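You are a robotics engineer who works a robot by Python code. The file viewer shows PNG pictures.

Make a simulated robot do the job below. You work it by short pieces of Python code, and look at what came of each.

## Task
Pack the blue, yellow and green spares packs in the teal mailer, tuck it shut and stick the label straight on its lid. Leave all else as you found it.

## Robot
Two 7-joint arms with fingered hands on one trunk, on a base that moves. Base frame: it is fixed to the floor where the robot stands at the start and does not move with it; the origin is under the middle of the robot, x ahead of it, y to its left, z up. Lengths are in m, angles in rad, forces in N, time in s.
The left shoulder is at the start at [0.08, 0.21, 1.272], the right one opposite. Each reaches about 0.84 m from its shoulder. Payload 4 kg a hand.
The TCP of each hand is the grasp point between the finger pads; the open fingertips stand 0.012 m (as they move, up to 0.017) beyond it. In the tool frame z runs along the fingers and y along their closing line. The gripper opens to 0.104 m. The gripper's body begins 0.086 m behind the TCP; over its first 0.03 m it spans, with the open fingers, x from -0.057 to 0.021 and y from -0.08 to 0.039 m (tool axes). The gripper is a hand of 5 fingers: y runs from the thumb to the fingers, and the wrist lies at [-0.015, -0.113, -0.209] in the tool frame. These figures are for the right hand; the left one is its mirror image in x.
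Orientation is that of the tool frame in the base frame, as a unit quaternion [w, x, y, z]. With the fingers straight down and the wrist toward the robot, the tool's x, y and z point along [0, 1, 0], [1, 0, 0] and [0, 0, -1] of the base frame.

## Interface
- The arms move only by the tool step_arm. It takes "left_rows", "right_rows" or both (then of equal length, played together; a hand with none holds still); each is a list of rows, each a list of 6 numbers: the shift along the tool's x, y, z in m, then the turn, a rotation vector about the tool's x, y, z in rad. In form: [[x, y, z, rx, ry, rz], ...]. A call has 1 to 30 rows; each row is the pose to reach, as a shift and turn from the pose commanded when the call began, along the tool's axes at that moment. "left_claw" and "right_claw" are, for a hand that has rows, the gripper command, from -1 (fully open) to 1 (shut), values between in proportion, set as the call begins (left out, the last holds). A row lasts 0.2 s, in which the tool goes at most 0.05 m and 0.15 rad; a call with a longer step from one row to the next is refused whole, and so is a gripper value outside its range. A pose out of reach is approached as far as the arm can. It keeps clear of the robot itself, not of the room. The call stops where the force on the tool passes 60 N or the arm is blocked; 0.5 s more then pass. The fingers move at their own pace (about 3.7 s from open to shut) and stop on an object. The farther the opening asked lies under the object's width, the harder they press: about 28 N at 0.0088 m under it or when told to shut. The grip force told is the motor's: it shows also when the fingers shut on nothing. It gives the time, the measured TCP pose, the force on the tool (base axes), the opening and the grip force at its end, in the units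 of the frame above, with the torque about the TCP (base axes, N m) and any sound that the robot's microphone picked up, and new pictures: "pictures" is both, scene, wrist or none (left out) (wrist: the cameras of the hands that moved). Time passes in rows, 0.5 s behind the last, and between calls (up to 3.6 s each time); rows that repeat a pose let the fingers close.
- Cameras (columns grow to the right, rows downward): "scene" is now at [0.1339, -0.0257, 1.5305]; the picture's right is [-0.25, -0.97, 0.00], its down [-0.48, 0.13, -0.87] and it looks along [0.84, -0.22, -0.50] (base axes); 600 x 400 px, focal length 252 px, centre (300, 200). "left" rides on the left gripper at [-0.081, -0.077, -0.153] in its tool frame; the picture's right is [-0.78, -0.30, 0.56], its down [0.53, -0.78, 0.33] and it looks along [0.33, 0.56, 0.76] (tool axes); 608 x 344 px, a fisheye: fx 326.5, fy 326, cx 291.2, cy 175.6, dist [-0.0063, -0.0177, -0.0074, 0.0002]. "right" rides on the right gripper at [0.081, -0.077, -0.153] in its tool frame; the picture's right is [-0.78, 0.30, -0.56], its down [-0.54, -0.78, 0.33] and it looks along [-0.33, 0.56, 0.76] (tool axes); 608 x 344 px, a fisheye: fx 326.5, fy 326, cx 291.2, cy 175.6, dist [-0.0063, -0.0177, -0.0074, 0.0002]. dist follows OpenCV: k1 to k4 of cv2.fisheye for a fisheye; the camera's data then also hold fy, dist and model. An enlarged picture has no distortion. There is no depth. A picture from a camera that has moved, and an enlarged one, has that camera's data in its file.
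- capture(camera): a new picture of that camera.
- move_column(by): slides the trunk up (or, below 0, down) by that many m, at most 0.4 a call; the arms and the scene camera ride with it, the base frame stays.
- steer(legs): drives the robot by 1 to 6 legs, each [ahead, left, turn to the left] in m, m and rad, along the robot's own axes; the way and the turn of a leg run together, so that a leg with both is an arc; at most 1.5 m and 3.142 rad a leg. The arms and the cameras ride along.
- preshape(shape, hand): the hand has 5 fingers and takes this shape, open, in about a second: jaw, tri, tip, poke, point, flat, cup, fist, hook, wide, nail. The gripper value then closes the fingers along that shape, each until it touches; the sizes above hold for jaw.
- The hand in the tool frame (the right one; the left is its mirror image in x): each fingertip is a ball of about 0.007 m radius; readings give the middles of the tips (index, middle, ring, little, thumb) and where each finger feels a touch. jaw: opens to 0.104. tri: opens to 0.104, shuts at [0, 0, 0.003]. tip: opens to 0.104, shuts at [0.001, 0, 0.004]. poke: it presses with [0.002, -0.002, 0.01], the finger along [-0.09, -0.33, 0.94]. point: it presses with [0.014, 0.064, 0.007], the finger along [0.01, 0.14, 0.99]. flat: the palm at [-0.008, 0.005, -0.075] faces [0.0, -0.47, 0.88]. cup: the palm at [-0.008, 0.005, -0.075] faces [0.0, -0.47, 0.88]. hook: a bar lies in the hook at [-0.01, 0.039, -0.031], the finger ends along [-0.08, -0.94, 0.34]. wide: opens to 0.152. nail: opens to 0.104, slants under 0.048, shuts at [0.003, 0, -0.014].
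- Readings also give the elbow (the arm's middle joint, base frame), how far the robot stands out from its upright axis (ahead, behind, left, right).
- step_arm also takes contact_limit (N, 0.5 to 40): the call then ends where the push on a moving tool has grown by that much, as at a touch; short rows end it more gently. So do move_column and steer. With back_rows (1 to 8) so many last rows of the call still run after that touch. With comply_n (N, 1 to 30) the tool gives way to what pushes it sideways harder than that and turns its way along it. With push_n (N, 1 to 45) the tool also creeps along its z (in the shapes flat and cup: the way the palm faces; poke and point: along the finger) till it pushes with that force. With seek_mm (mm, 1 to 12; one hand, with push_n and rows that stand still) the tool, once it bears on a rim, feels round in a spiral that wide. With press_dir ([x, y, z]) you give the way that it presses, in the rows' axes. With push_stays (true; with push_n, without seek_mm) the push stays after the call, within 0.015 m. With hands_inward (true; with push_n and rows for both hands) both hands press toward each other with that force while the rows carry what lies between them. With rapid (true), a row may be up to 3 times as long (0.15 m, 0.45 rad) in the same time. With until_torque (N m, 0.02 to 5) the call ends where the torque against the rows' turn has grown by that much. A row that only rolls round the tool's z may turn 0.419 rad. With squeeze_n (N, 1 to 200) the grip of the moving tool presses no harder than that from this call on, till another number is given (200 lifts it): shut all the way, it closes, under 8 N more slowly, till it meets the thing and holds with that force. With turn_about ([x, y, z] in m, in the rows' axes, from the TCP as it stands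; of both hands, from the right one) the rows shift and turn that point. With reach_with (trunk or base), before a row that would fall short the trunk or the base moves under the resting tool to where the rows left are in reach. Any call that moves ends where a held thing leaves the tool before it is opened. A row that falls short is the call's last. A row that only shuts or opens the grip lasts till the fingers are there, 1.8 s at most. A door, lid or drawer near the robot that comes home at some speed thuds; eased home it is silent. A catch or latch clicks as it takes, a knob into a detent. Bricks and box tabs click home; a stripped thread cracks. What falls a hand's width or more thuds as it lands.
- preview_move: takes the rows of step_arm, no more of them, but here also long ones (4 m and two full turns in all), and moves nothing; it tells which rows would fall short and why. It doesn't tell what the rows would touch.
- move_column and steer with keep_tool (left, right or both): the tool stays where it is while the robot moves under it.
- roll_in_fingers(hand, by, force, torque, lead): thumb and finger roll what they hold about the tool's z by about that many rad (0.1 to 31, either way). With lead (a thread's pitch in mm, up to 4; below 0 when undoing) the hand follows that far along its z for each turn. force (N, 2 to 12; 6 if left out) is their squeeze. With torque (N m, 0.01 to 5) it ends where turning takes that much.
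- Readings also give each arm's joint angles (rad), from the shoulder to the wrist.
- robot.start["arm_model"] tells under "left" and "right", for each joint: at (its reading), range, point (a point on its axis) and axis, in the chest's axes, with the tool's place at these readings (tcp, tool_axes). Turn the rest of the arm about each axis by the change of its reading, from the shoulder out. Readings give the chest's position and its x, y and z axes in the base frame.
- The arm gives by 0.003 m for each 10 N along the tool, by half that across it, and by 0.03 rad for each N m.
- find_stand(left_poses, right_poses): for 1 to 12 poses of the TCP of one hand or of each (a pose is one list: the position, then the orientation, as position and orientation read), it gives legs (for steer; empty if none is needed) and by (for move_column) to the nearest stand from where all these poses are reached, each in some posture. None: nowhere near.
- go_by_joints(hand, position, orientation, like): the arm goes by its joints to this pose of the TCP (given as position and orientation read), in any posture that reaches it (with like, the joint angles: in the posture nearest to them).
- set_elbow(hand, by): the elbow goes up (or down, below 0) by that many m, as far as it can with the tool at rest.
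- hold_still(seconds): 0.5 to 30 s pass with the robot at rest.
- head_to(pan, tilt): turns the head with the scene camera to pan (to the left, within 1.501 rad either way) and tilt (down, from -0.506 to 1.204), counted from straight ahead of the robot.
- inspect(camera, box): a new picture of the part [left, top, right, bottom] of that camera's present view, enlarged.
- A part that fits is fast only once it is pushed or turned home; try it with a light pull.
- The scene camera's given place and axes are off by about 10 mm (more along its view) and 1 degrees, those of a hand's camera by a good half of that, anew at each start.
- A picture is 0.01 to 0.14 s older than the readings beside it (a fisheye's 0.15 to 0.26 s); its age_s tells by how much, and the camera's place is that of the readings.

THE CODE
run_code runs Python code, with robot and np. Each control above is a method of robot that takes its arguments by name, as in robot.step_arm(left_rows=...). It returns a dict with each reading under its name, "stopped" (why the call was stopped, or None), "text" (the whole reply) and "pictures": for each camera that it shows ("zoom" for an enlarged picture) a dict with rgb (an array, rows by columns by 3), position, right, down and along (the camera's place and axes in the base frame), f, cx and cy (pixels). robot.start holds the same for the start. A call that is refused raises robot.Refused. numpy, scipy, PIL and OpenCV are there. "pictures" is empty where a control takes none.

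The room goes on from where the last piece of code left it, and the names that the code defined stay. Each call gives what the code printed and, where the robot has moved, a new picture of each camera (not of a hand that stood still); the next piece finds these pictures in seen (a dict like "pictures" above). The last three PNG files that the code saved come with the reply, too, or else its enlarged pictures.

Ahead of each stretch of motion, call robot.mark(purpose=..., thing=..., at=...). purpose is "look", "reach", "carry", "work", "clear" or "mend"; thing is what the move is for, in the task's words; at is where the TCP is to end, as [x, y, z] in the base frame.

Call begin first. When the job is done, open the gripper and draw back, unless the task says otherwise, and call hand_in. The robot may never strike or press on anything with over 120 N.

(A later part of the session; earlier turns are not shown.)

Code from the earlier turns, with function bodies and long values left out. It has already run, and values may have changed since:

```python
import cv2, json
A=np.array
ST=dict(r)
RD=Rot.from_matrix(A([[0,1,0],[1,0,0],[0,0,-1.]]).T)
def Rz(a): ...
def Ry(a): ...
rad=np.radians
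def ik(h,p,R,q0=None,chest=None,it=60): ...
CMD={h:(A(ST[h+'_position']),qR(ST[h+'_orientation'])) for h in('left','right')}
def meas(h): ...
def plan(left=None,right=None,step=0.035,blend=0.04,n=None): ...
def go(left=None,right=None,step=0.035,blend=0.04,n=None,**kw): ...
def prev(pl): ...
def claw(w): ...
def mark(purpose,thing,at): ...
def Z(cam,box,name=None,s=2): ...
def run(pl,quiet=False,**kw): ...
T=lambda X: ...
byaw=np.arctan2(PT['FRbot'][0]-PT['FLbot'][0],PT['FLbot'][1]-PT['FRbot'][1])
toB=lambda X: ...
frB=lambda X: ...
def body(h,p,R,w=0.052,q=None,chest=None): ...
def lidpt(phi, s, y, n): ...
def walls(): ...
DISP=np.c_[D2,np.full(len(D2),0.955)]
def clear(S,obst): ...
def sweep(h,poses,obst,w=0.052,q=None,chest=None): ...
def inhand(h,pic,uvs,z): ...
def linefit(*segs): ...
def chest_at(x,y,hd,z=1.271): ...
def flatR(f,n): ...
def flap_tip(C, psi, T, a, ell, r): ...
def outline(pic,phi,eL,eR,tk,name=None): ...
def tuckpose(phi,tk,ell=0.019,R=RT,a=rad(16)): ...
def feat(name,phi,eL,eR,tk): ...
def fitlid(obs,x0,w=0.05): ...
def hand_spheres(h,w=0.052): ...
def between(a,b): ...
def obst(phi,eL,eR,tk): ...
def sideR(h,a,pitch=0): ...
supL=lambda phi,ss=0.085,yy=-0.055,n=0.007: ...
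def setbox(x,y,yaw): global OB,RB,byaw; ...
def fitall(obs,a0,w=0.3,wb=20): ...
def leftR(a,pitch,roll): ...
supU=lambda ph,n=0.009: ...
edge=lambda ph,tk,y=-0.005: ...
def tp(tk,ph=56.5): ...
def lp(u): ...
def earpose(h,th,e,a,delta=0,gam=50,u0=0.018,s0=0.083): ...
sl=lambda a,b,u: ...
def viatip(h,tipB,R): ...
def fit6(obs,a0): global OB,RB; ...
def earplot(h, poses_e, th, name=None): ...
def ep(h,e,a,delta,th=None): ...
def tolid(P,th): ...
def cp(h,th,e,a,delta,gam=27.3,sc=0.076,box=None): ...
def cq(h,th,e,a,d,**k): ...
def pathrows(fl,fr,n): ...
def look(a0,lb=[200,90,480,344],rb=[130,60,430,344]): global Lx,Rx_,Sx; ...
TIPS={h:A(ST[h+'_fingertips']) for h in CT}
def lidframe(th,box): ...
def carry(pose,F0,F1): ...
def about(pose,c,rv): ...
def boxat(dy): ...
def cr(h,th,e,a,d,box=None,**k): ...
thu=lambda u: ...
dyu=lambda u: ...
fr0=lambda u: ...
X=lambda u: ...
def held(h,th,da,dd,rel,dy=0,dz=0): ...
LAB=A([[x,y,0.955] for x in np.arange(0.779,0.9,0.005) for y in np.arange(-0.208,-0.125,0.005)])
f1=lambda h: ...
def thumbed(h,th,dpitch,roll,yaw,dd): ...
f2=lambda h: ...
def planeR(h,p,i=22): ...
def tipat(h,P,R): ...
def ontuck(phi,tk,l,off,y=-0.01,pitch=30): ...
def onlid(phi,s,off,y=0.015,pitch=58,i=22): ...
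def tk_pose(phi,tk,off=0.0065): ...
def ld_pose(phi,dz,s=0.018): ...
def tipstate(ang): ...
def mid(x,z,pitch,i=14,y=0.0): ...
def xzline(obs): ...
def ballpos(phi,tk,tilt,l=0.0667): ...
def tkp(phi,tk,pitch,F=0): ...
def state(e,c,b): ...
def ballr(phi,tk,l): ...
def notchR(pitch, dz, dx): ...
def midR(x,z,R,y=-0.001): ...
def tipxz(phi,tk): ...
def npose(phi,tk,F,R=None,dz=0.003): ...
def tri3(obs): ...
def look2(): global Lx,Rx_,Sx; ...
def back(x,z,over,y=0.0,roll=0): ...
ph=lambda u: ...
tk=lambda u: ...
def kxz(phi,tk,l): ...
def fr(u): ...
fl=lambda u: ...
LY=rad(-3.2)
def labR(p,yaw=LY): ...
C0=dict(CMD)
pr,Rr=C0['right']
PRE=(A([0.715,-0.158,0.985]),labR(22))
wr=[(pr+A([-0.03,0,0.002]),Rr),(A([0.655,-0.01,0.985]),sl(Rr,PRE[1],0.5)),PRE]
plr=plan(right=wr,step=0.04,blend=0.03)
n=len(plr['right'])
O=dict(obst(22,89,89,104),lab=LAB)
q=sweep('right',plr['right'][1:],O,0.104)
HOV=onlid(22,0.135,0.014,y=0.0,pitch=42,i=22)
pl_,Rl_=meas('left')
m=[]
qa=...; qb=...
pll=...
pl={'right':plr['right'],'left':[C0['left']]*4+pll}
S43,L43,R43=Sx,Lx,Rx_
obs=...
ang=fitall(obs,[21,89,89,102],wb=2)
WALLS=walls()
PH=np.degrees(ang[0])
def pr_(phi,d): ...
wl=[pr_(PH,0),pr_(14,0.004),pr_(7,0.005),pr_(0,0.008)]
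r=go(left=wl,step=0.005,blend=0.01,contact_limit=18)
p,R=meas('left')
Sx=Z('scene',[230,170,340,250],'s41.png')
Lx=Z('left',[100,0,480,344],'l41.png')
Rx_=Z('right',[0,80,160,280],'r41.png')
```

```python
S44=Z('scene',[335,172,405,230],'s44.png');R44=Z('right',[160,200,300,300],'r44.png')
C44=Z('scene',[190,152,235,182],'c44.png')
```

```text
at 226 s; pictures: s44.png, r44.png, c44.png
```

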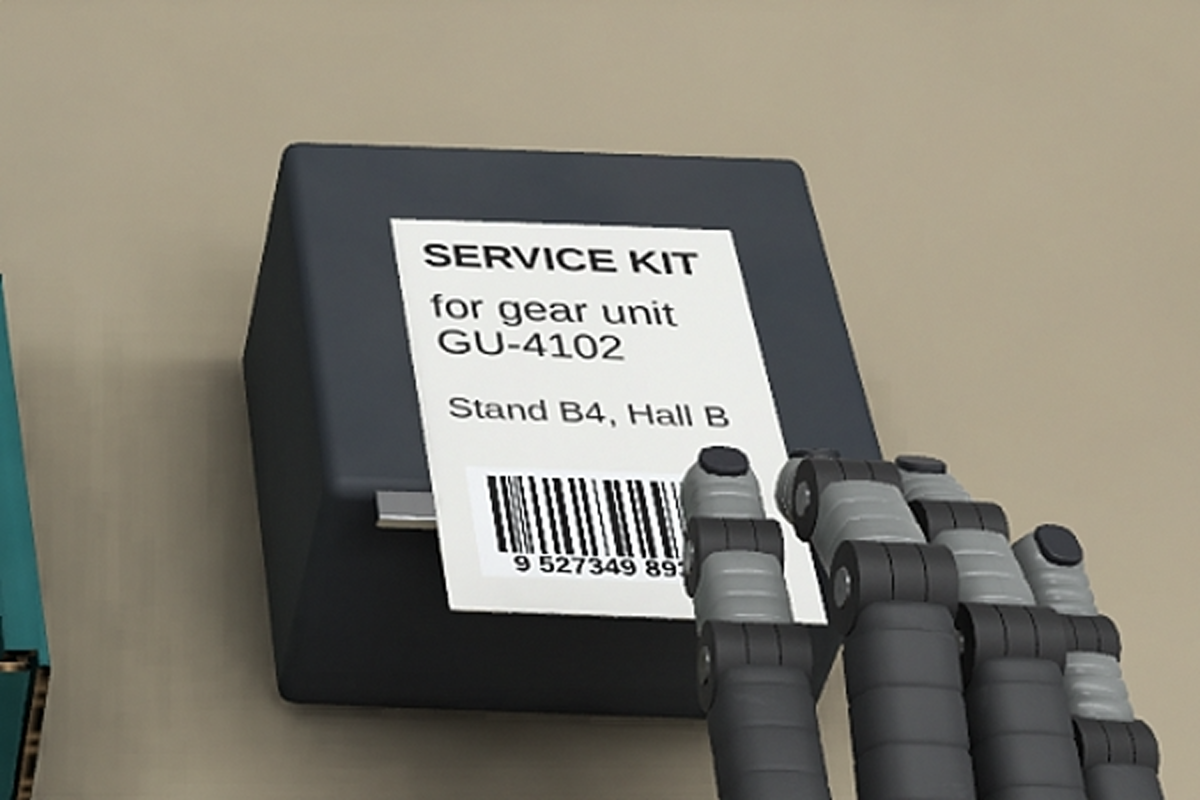

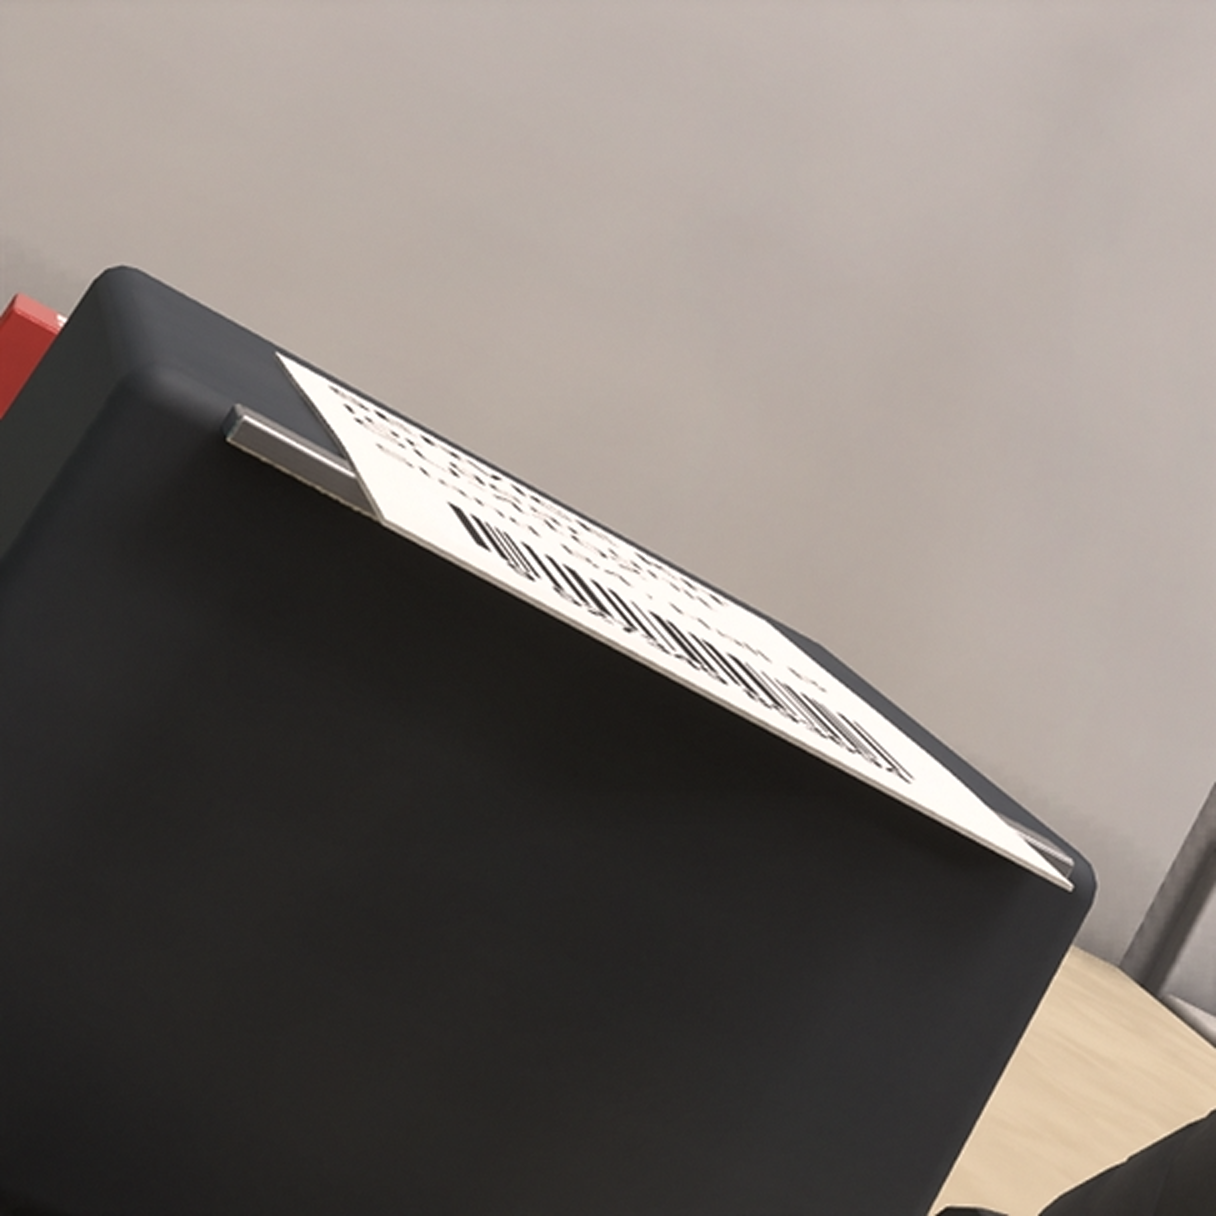

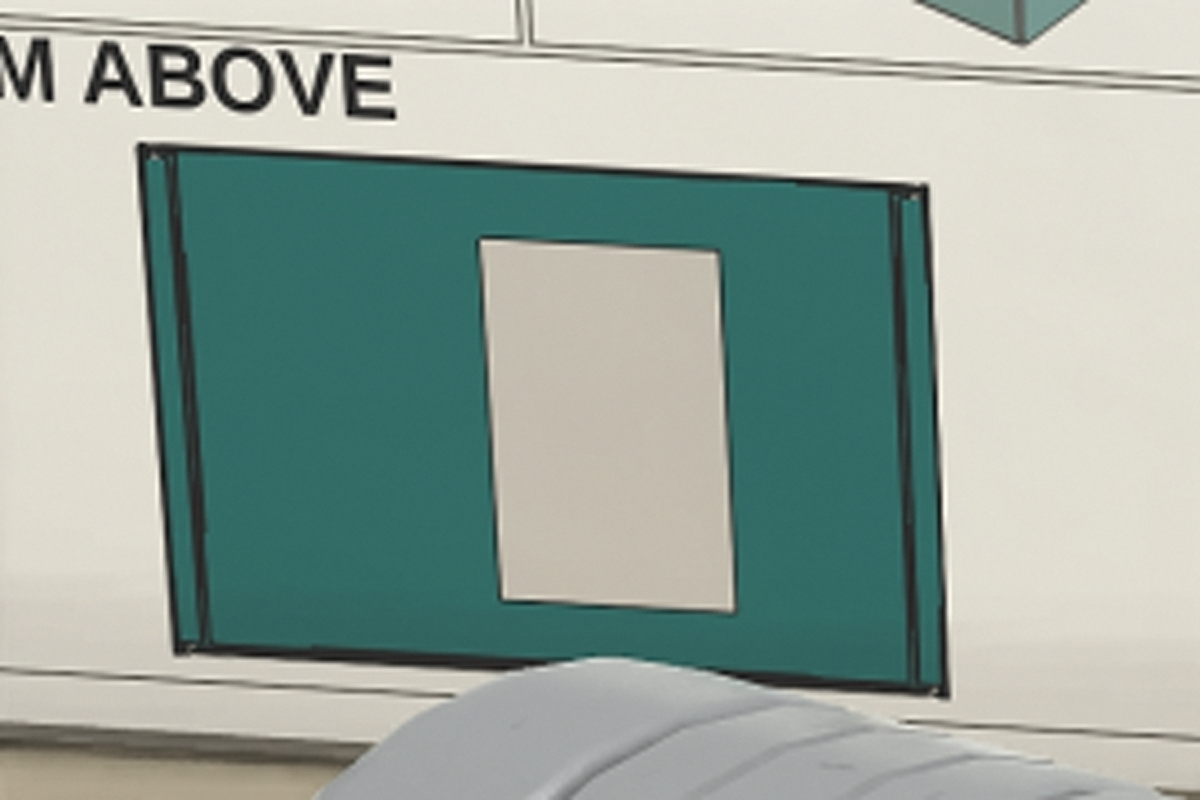

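```python
LC={}
for nm,o in dict(BL=[(S44,391,219),(R44,277,352),(L43,538,225)],BR=[(S44,733,230),(L43,637,138),(R44,775,625)],FL=[(S44,450,609),(R44,385,519),(L43,693,323)],FR=[(S44,829,624),(R44,1072,884),(L43,809,220)],bar=[(S44,377,522),(R44,236,422)]).items():
    x,e=tri3(o);LC[nm]=x;print(nm,x,e,tri3([a for a in o if a[0] is not L43])[0])
print(np.linalg.norm(LC['BL']-LC['FL']),np.linalg.norm(LC['BR']-LC['FR']),np.linalg.norm(LC['FL']-LC['FR']),np.degrees(np.arctan2(*(LC['BL']+LC['BR']-LC['FL']-LC['FR'])[[1,0]])))
Hm=cv2.getPerspectiveTransform(np.float32([[139,145],[927,186],[946,696],[176,653]]),np.float32([[0.001,0.1245],[0.001,-0.1245],[-0.157,-0.1245],[-0.157,0.1245]]))
print(cv2.perspectiveTransform(np.float32([[[478,238],[720,251],[736,613],[501,600]]]),Hm))
```

```text
BL [ 0.8967 -0.1333  0.9568] [0.0014, 0.0005, 0.0013] [ 0.895  -0.1329  0.9568]
BR [ 0.8929 -0.2096  0.9563] [0.0012, 0.0014, 0.0014] [ 0.8903 -0.209   0.9571]
FL [ 0.7842 -0.1271  0.9552] [0.0013, 0.0009, 0.0009] [ 0.7824 -0.1266  0.9557]
FR [ 0.7798 -0.2029  0.9553] [0.0013, 0.0008, 0.0013] [ 0.7774 -0.2019  0.9561]
bar [ 0.8067 -0.116   0.9548] [0.0008, 0.0008] [ 0.8067 -0.116   0.9548]
0.11268622765468417 0.11332953306581434 0.07592478371779979 -3.285263680343895
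[[[-0.022   0.0184]
  [-0.0221 -0.0583]
  [-0.1344 -0.058 ]
  [-0.1344  0.0177]]]
at 226 s; pictures: none, as the robot has not moved
```

```python
LY=rad(-3.3);ex=Rz(LY).apply([1,0,0]);FE=A([0.781,-0.1647,0.9555])
RG=labR(17,LY);PG=FE+0.013*ex-RG.apply([0,0,0.0035])
mark('reach','label',PG)
r=robot.preshape(shape='tri',hand='right');ST.clear();ST.update(r);print(ST['right_fingertips'])
HOV=tipat('left',frB([-0.045,0.05,0.135]),planeR('left',50,26))
wr=[(PG-0.035*ex+A([0,0,0.006]),labR(18,LY)),(PG,RG)]
pl=plan(right=wr,left=[(CMD['left'][0]+A([0,0,0.03]),CMD['left'][1]),HOV],n=14,blend=0.02)
for i_,P in enumerate(pl['right']):
    if i_%3==1:sweep('right',[P],dict(disp=DISP,lab=LAB),max(0.03,0.104-0.028*0.2*i_))
r=run(pl,right_claw=claw(0.028));print(ST['right_fingertips'])
p,R=meas('right');print(p+R.apply(ST['right_fingertips']))
Sx=Z('scene',[230,160,400,260],'s41.png');Lx=Z('left',[280,0,560,170],'l41.png');Rx_=Z('right',[190,150,390,330],'r41.png')
```

```text
[[0.009, 0.0582, 0.0032], [-0.0086, 0.0589, 0.0041], [-0.025, -0.0071, -0.0528], [-0.0367, -0.0084, -0.0566], [-0.0002, -0.0595, 0.0011]]
right ik err 0.0 q [ 0.5955 -0.3413 -0.3722  1.6815 -0.395   0.4963  0.2745] {'disp': (0.0743, 0), 'lab': (0.0724, 0), 'table': (0.0383, 0), 'wall': (0.5896, 0)}
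right ik err 0.0001 q [ 0.6586 -0.2674 -0.4426  1.5719 -0.3287  0.5552  0.2156] {'disp': (0.0544, 0), 'lab': (0.0528, 0), 'table': (0.0345, 0), 'wall': (0.5755, 0)}
right ik err 0.0 q [ 0.7175 -0.1878 -0.5279  1.4663 -0.2408  0.6011  0.1459] {'disp': (0.0355, 0), 'lab': (0.0349, 0), 'table': (0.031, 0), 'wall': (0.5597, 0)}
right ik err 0.0001 q [ 0.7527 -0.102  -0.6152  1.3793 -0.1215  0.6182  0.0617] {'disp': (0.0211, 0), 'lab': (0.0207, 0), 'table': (0.0318, 0), 'wall': (0.5418, 0)}
right ik err 0.0002 q [ 0.7647 -0.0566 -0.6604  1.3368 -0.0502  0.6263  0.0143] {'disp': (0.0131, 0), 'lab': (0.0131, 0), 'table': (0.0225, 0), 'wall': (0.5339, 0)}
t 230.7 stopped: None [] chest [0.2141, 0.0481, 1.2696]
  left [0.7796 0.144  1.0333] err [ 0.0014 -0.0012  0.0005] rot [ 0.0027 -0.0014  0.0048] F [0.7, 0.4, 0.2] T [-0.02, -0.02, -0.03] w 0.0961 grip 0.0 q [0.07, 0.962, -0.244, 1.162, 0.602, -1.789, 0.059] touch None
  right [ 0.7909 -0.1636  0.9569] err [0.0003 0.0017 0.0004] rot [ 0.0006 -0.0056 -0.0052] F [-0.2, -0.4, 1.0] T [0.03, -0.01, -0.02] w 0.0294 grip 0.0 q [0.726, -0.066, -0.623, 1.351, -0.04, 0.628, 0.0] touch None
[[0.0083, 0.0206, 0.0042], [-0.0096, 0.021, 0.004], [-0.0246, -0.0075, -0.0556], [-0.0359, -0.0083, -0.062], [-0.0002, -0.0217, 0.0028]]
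[[ 0.8013 -0.156   0.9754]
 [ 0.8001 -0.1738  0.9759]
 [ 0.7341 -0.1847  0.9657]
 [ 0.727  -0.1956  0.9667]
 [ 0.7873 -0.1636  0.9353]]
at 231 s; pictures: scene, right, left, s41.png, l41.png, r41.png
```

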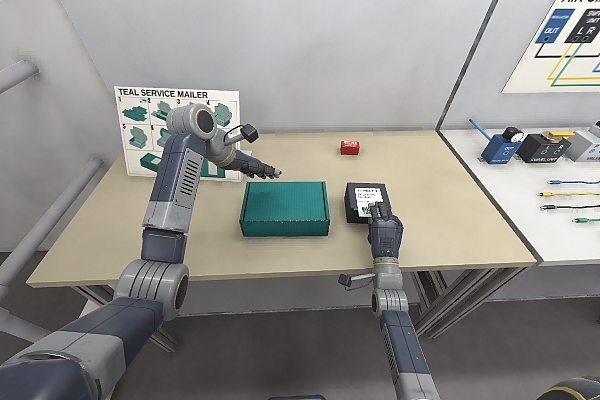

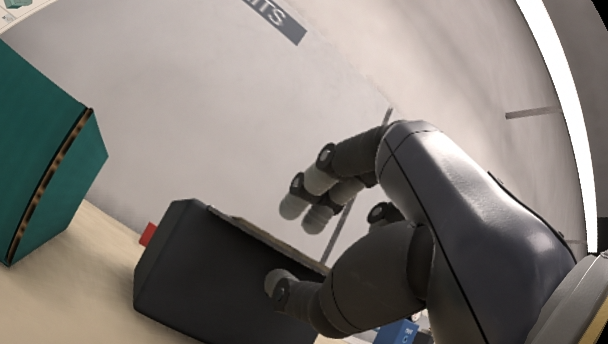

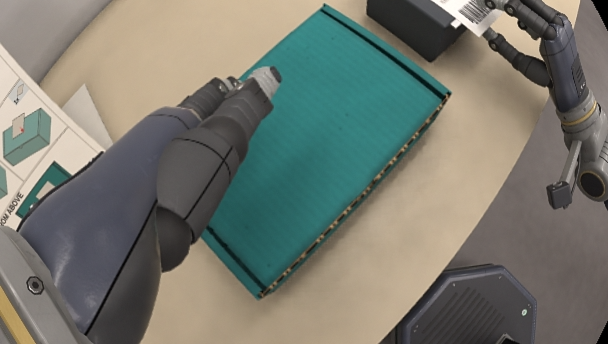

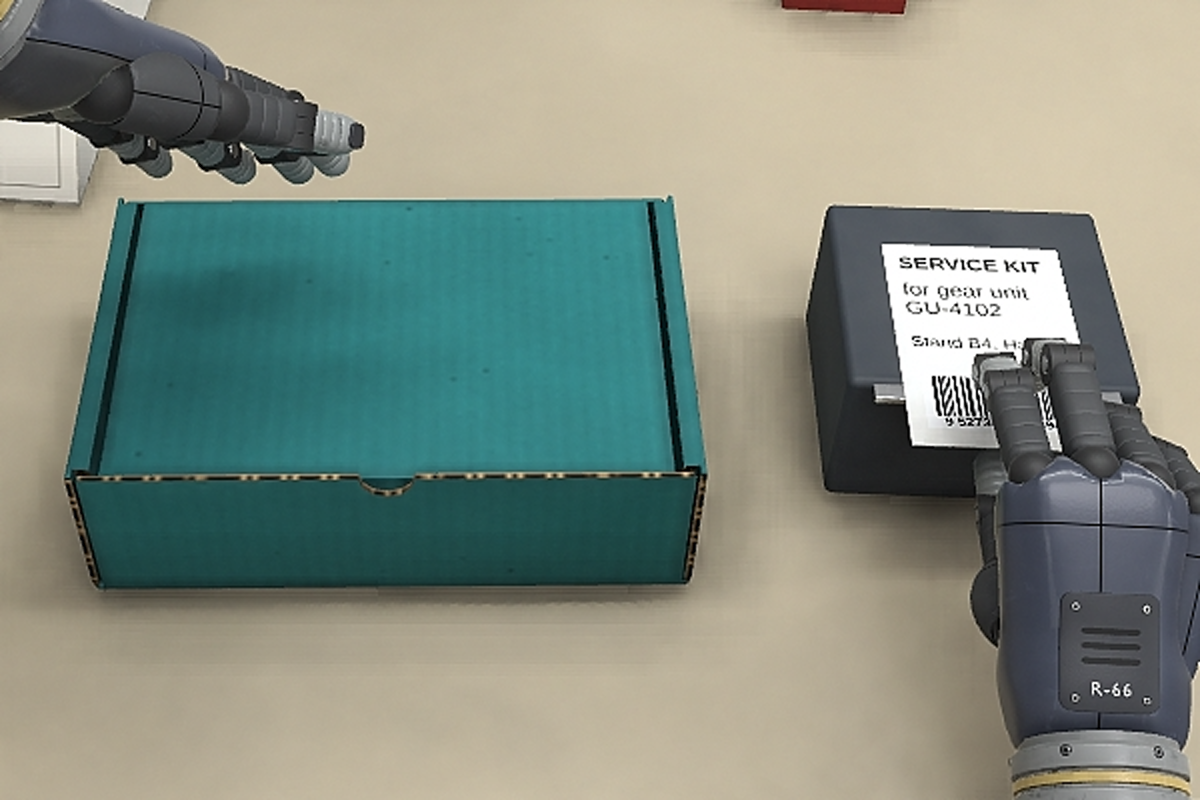

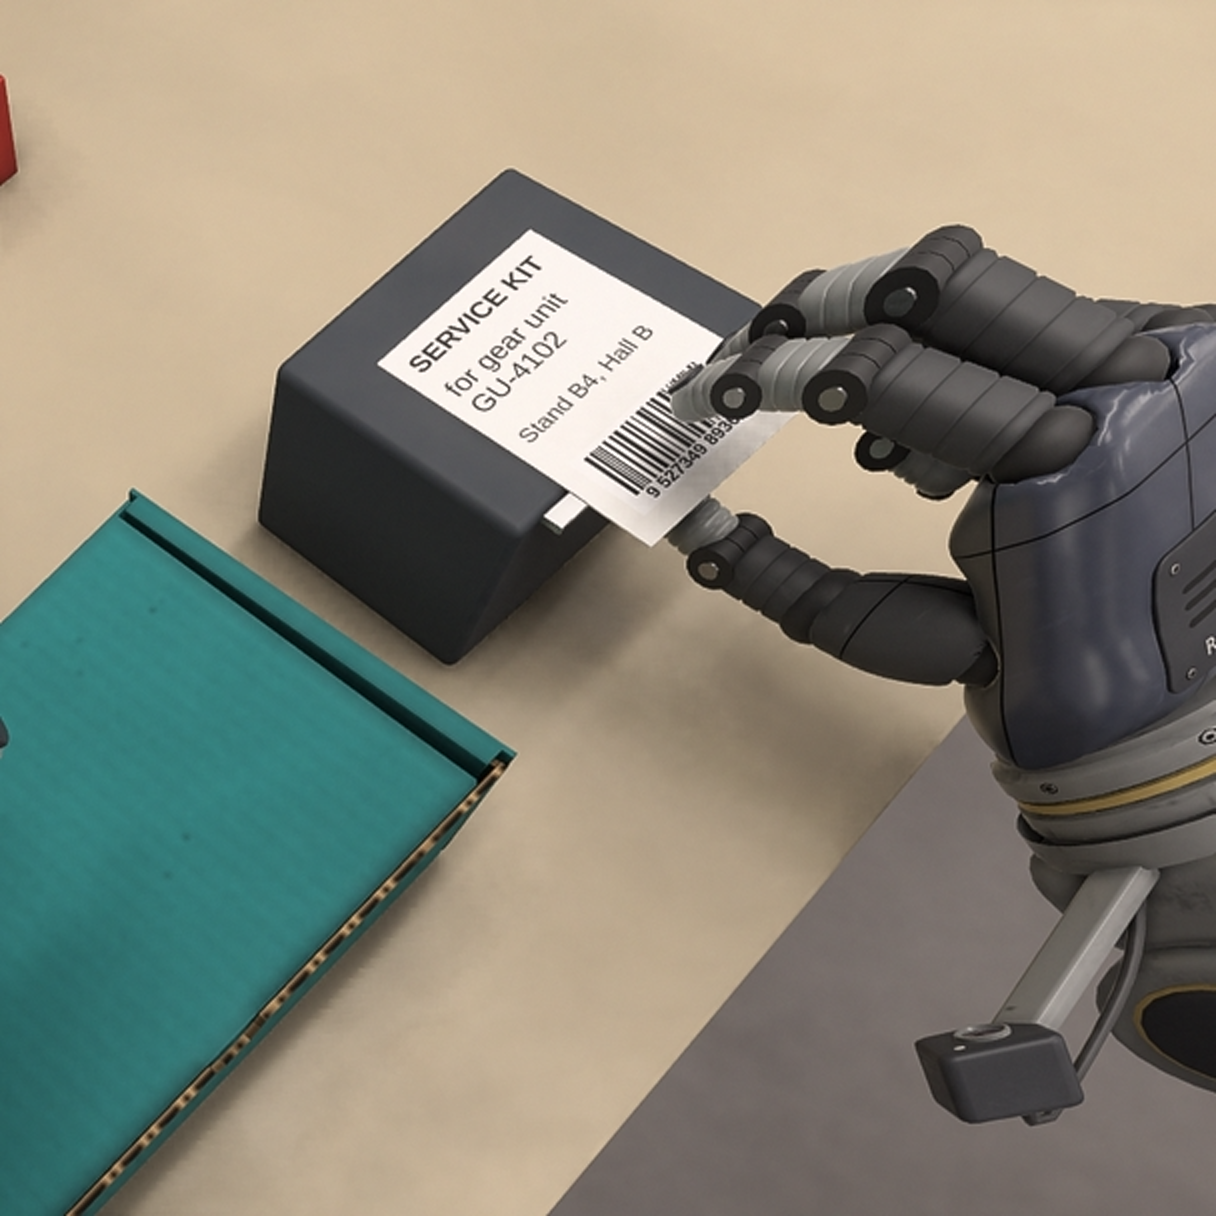

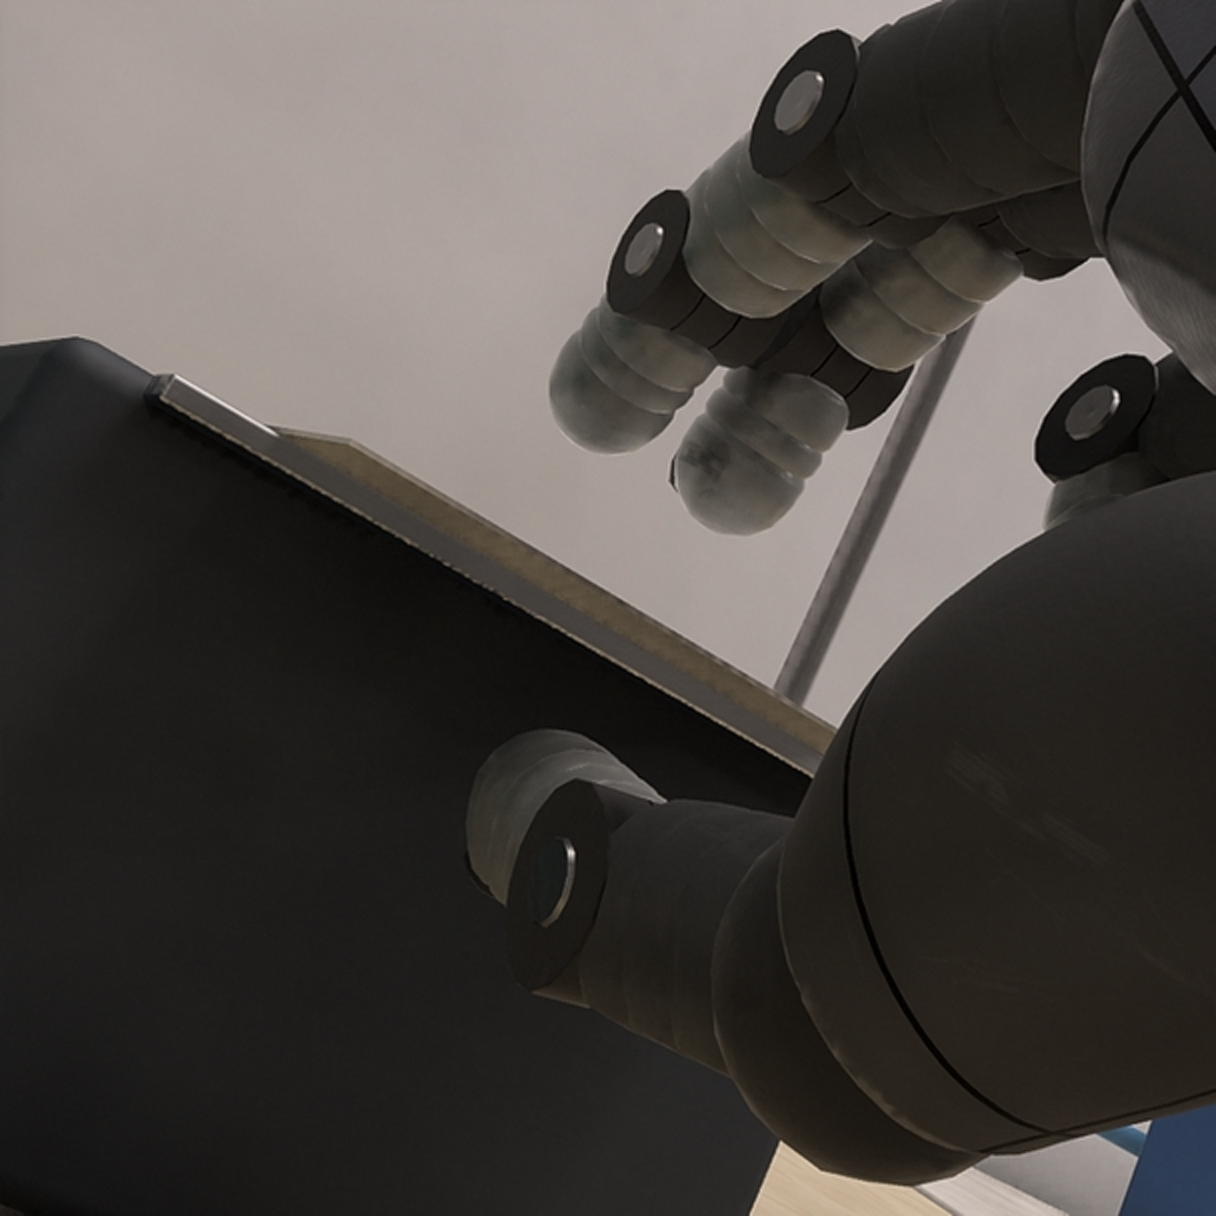

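```python
S45=Sx
mark('reach','label',PG)
r=run({'right':[CMD['right']]},right_claw=1,squeeze_n=12);print(ST['right_fingertips'])
Rx_=Z('right',[190,150,390,330],'r40.png')
if ST['right_finger_force']>5:
    P=(PG+A([0,0,0.035])+0.002*ex,labR(19,LY))
    mark('work','label',P[0])
    r=go(right=[P],step=0.006,contact_limit=7);print(ST['right_fingertips'])
Lx=Z('left',[280,0,560,170],'l41.png');Rx_=Z('right',[130,100,390,330],'r41.png')
```

```text
t 232.4 stopped: None [] chest [0.214, 0.0482, 1.2696]
  right [ 0.7906 -0.1636  0.9574] err [-0.      0.0017  0.0009] rot [ 0.0006 -0.0056 -0.0052] F [-0.7, 0.6, 2.1] T [0.03, -0.01, 0.04] w 0.0 grip 11.8 q [0.726, -0.066, -0.623, 1.353, -0.04, 0.628, 0.002] touch [[0.0099, -0.001, 0.0069], [-0.008, -0.0011, 0.0061], None, None, [-0.0003, -0.0042, -0.0011]]
[[0.0092, 0.0045, 0.0051], [-0.0089, 0.0051, 0.0046], [-0.0246, -0.0075, -0.0556], [-0.0359, -0.0083, -0.062], [-0.0007, -0.0096, 0.0033]]
t 234.5 stopped: None [] chest [0.214, 0.0482, 1.2696]
  right [ 0.7934 -0.1642  0.9914] err [ 0.0008  0.0012 -0.0001] rot [-0.0001 -0.0071 -0.0083] F [0.6, 0.5, -0.9] T [0.0, -0.01, 0.04] w 0.0 grip 12.1 q [0.714, -0.087, -0.606, 1.506, -0.072, 0.461, 0.024] touch [[0.0093, -0.0027, 0.0041], [-0.008, -0.0019, 0.003], None, None, [0.0005, -0.0014, 0.0032]]
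[[0.0087, 0.0022, 0.0041], [-0.008, 0.0035, 0.0036], [-0.0247, -0.005, -0.0645], [-0.0367, -0.0054, -0.0706], [0.0002, -0.0068, 0.0022]]
at 234 s; pictures: scene, right, r40.png, l41.png, r41.png
```

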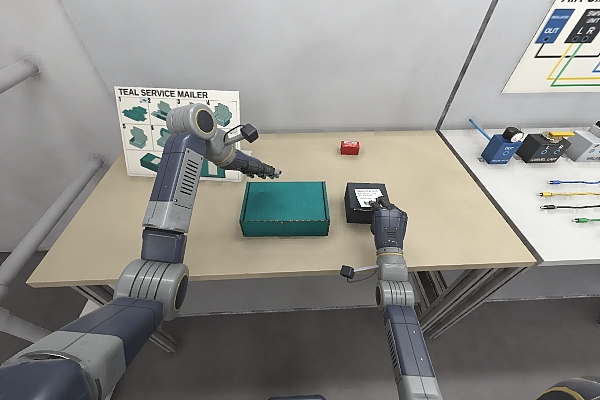

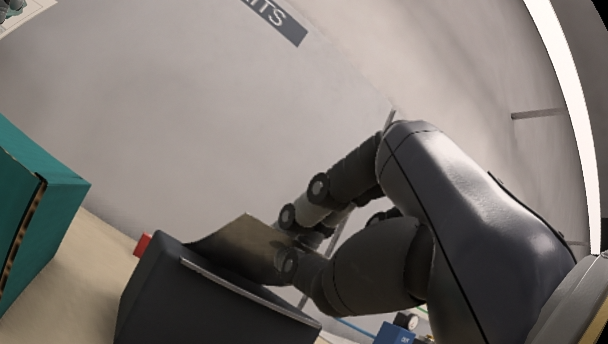

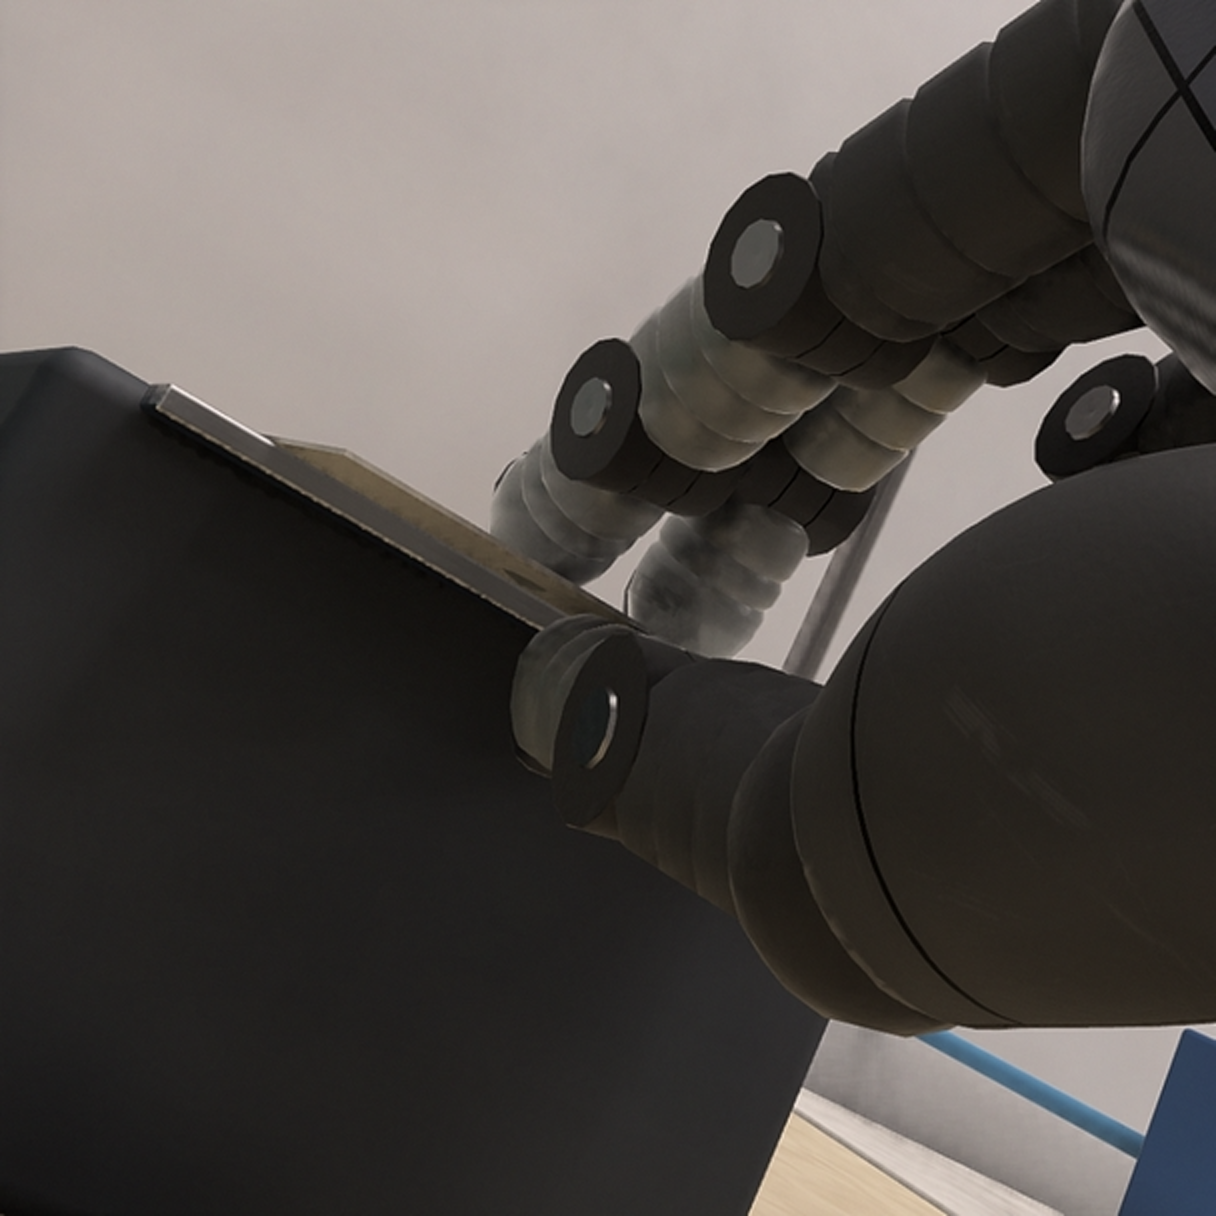

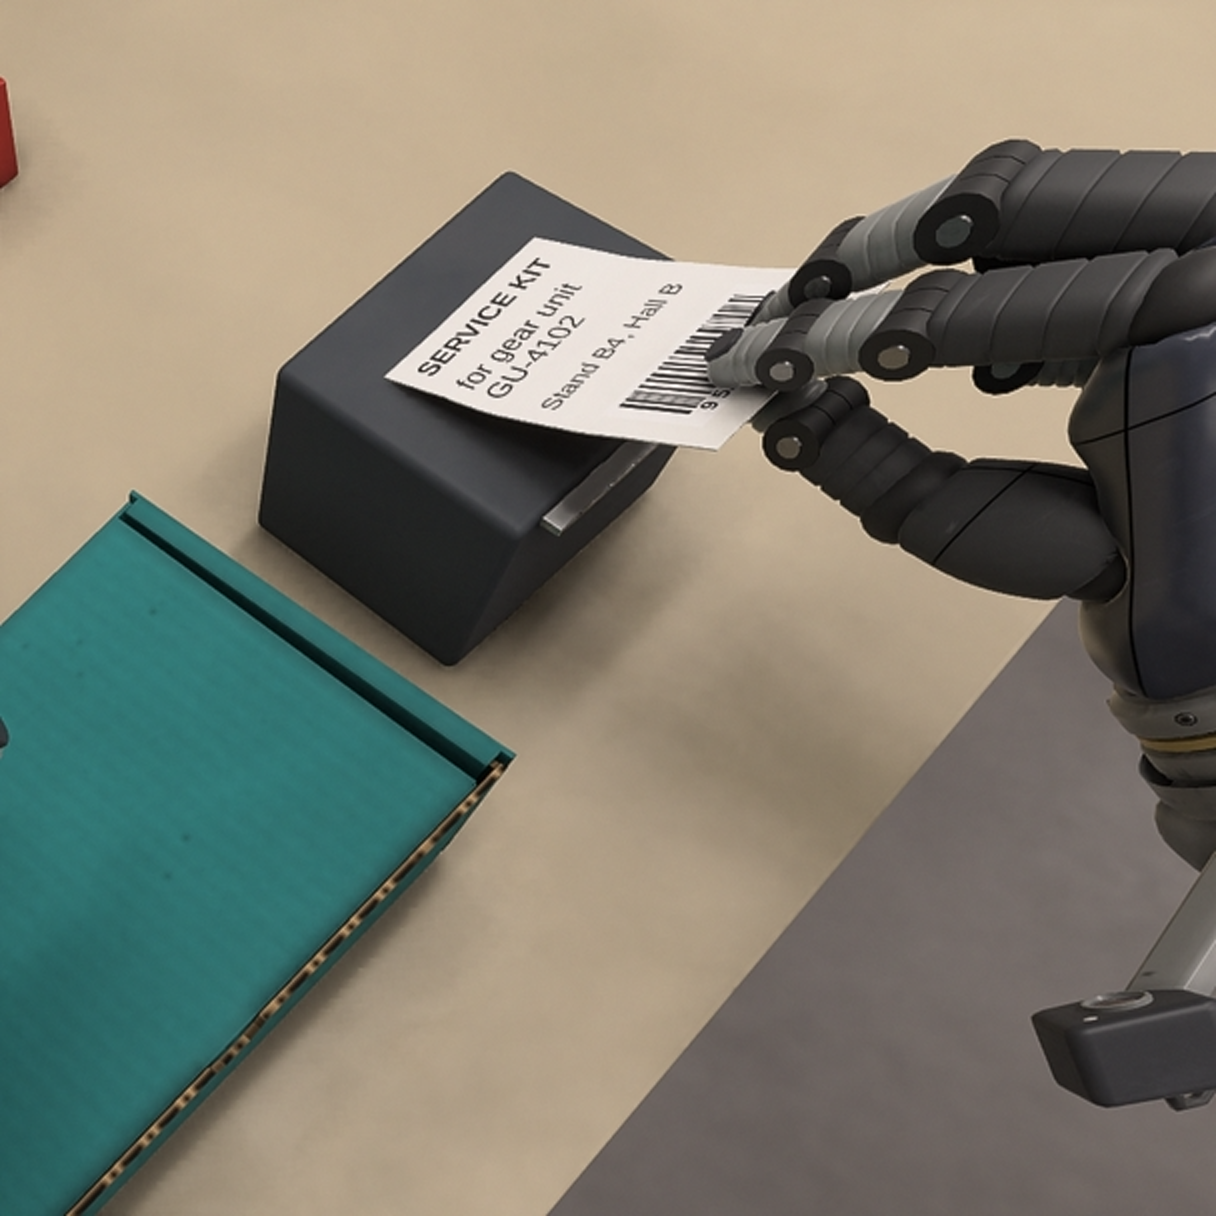

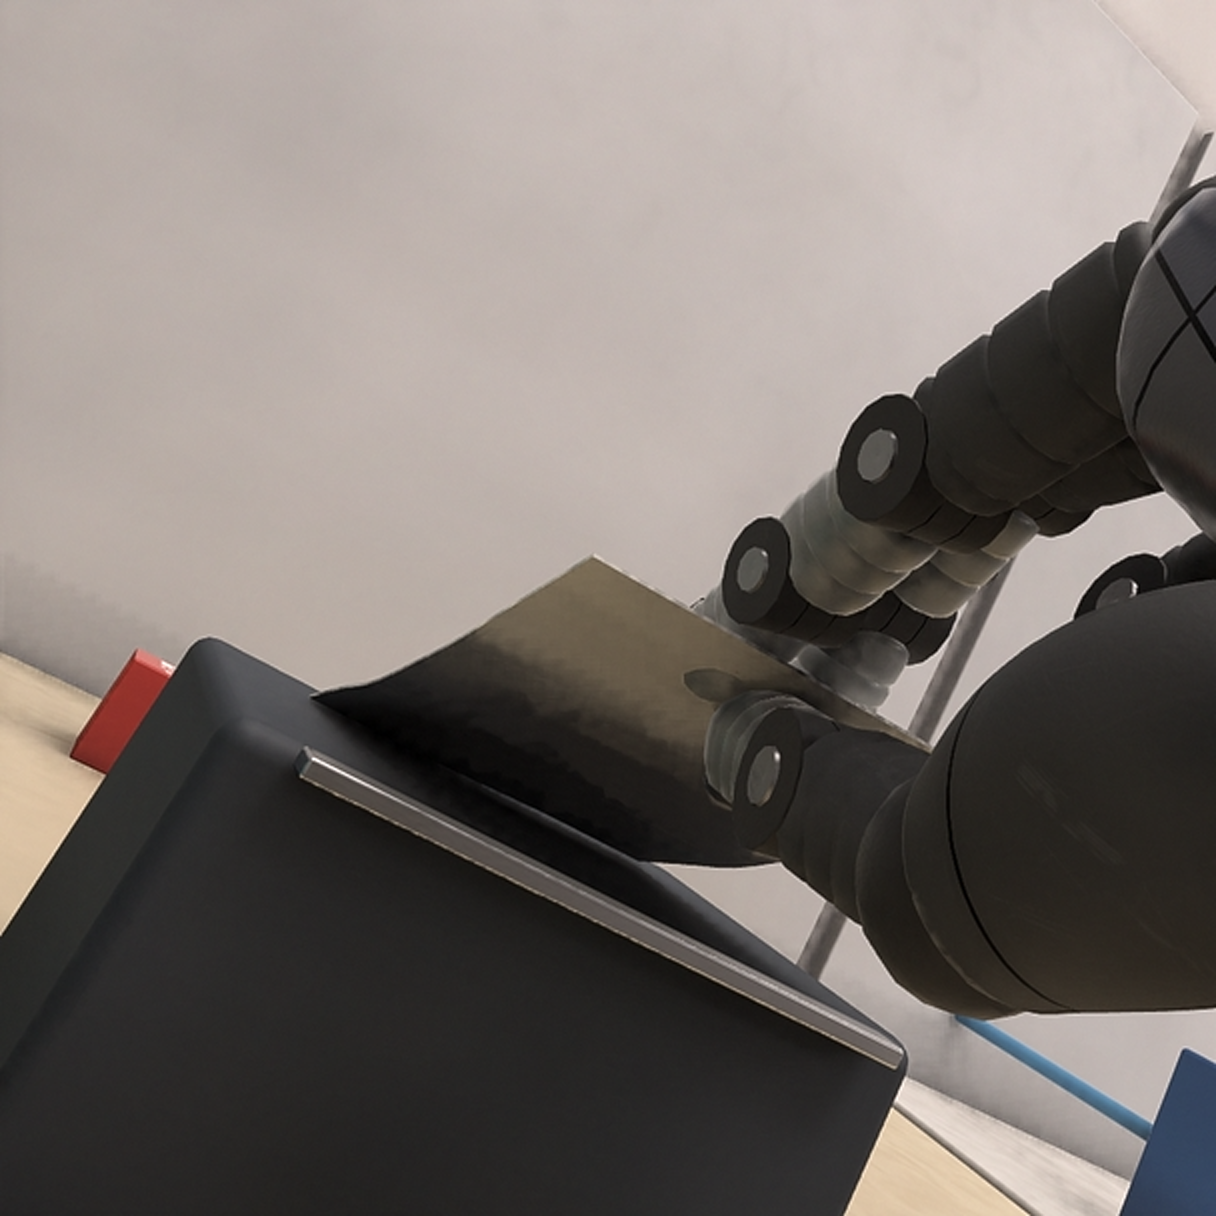

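```python
obs=[(S45,'FLbot',101,585),(S45,'FRbot',686,581),(S45,'FLtop',78,479),(S45,'FRtop',696,475),(S45,'notchL',361,478),(S45,'notchR',415,477),(S45,'BLtop',120,200),(S45,'BRtop',672,198)]
fitall(obs,[-2,89,89,88],wb=2);WALLS=walls();O=obst(-2,89,89,88)
def lpress(x,y,z,yaw=-35,pitch=48):return tipat('left',frB([x,y,z]),Rz(rad(yaw))*planeR('left',pitch,22))
HR=(frB([-0.113,-0.02,0.183]),labR(19,byaw));PRl=(frB([-0.113,-0.02,0.115]),labR(25,byaw))
wr=[(CMD['right'][0]+A([0.004,0,0.075]),CMD['right'][1]),HR]
HL=lpress(-0.035,0.075,0.125)
pl=plan(right=wr,left=[HL],step=0.03,blend=0.025);print(len(pl['right']))
qb=sweep('right',pl['right']+[PRl],O,0.0);qa=sweep('left',pl['left']+[lpress(-0.037,-0.02,0.085)],O,'flat')
print(between(body('left',*lpress(-0.037,-0.02,0.085),'flat',qa),body('right',*PRl,0.0,qb)),between(body('left',*HL,'flat',ik('left',*HL)[0]),body('right',*HR,0.0,ik('right',*HR,qb)[0])))
print(toB(HL[0]+HL[1].apply(TIPS['left'])))
prev({'right':pl['right']+[PRl],'left':pl['left']+[lpress(-0.037,-0.02,0.085)]})
```

```text
phi,eL,eR,tk [-2. 89. 89. 88.] box [0.9264 0.0808 0.879 ] -0.05831501839240064 res [-0.1  2.9  0.2  2.4 -1.1 -2.1  0.8 -2.4 -1.8 -1.5  1.2 -1.  -0.6  1.1  1.5  0.5]
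13
right ik err 0.0002 q [ 0.1826  0.3711 -1.1105  1.3076  1.5752  0.9417 -1.3028] {'lid': (0.0138, 13), 'earL': (0.1236, 13), 'earR': (0.061, 13), 'tuck': (0.0172, 13), 'walls': (0.0143, 13), 'card': (0.2777, 13), 'disp': (0.0161, 0), 'table': (0.0702, 0), 'wall': (0.5155, 13)}
left ik err 0.0001 q [-0.0208  1.1678 -0.32    0.5856  0.7254 -1.6328 -0.6116] {'lid': (0.0001, 13), 'earL': (0.0478, 12), 'earR': (0.0717, 13), 'tuck': (0.0771, 13), 'walls': (0.0215, 13), 'card': (0.1543, 12), 'disp': (0.1473, 13), 'table': (0.0775, 13), 'wall': (0.4285, 12)}
-0.0024 0.0687
[[-0.0621  0.0579  0.1392]
 [-0.0417  0.0654  0.1252]
 [-0.0291  0.0852  0.1247]
 [-0.0214  0.116   0.1344]
 [-0.0953  0.0706  0.1783]]
every row is in reach
left fingertips at the last pose, as now bent (base frame): [[0.863, 0.044, 0.978], [0.884, 0.051, 0.964], [0.896, 0.07, 0.964], [0.906, 0.1, 0.975], [0.83, 0.056, 1.017]]
right fingertips at the last pose, as now bent (base frame): [[0.819, 0.071, 0.995], [0.819, 0.054, 0.996], [0.753, 0.037, 1.017], [0.747, 0.025, 1.019], [0.813, 0.062, 0.987]]
at 234 s; pictures: scene
```

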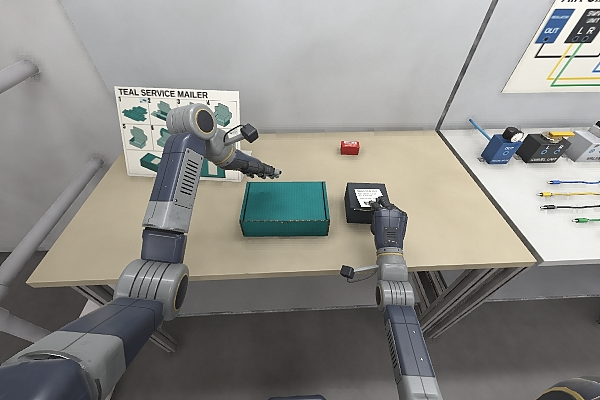

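```python
for yaw,pit in((-50,45),(-60,42),(-60,50)):
    P=lpress(-0.036,-0.012,0.085,yaw,pit);qa,e=ik('left',*P);print(yaw,pit,e,qa,between(body('left',*P,'flat',qa),body('right',*PRl,0.0,qb)),between(body('left',*P,'flat',qa),body('right',*PRl,0.02,qb)))
HL=lpress(-0.035,0.065,0.12,-58,44)
pl=plan(right=wr,left=[HL],step=0.025,blend=0.025)
mark('carry','label',PRl[0])
r=run(pl);print(ST['right_fingertips'])
Sx=Z('scene',[230,150,340,245],'s41.png');Lx=Z('left',[200,0,520,240],'l41.png');Rx_=Z('right',[100,130,360,344],'r41.png')
```

```text
-50 45 4.438048283294771e-05 [-0.0452  1.3823 -0.3355  0.1269  0.7962 -1.5533 -1.0614] 0.0032 0.0004
-60 42 0.0168924994957143 [-0.0406  1.4146 -0.326   0.0449  0.8133 -1.5469 -1.2869] 0.0143 0.0123
-60 50 0.028671925150416524 [-0.0831  1.4503 -0.3646  0.0449  0.7434 -1.5997 -1.1929] 0.0122 0.0095
t 238.1 stopped: None ['left hand out of reach, approached as far as the arm can: row 13 (row 13: joint 4 at its end (1 is at the shoulder); short by 0.003 m and 0.017 rad)'] chest [0.2161, 0.0495, 1.2698]
  left [0.836  0.2273 1.0114] err [-0.0073 -0.013   0.004 ] rot [0.0023 0.0139 0.1283] F [0.3, 0.5, -0.3] T [0.02, -0.03, -0.01] w 0.0961 grip 0.0 q [0.066, 1.477, -0.304, 0.058, 0.771, -1.646, -1.18] touch None
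  right [0.8108 0.0282 1.0625] err [-0.0026 -0.0327  0.0005] rot [ 0.0034 -0.0012 -0.0087] F [0.3, 0.1, 0.1] T [0.0, 0.0, 0.03] w 0.0 grip 11.8 q [0.34, 0.318, -1.119, 1.506, 1.494, 0.84, -1.375] touch [[0.0098, -0.0021, 0.0039], [-0.0075, -0.0015, 0.0028], None, None, [0.0001, -0.0018, 0.0031]]
[[0.0087, 0.0022, 0.0041], [-0.008, 0.0035, 0.0036], [-0.0247, -0.005, -0.0645], [-0.0367, -0.0054, -0.0706], [0.0002, -0.0068, 0.0022]]
at 238 s; pictures: scene, right, left, s41.png, l41.png, r41.png
```

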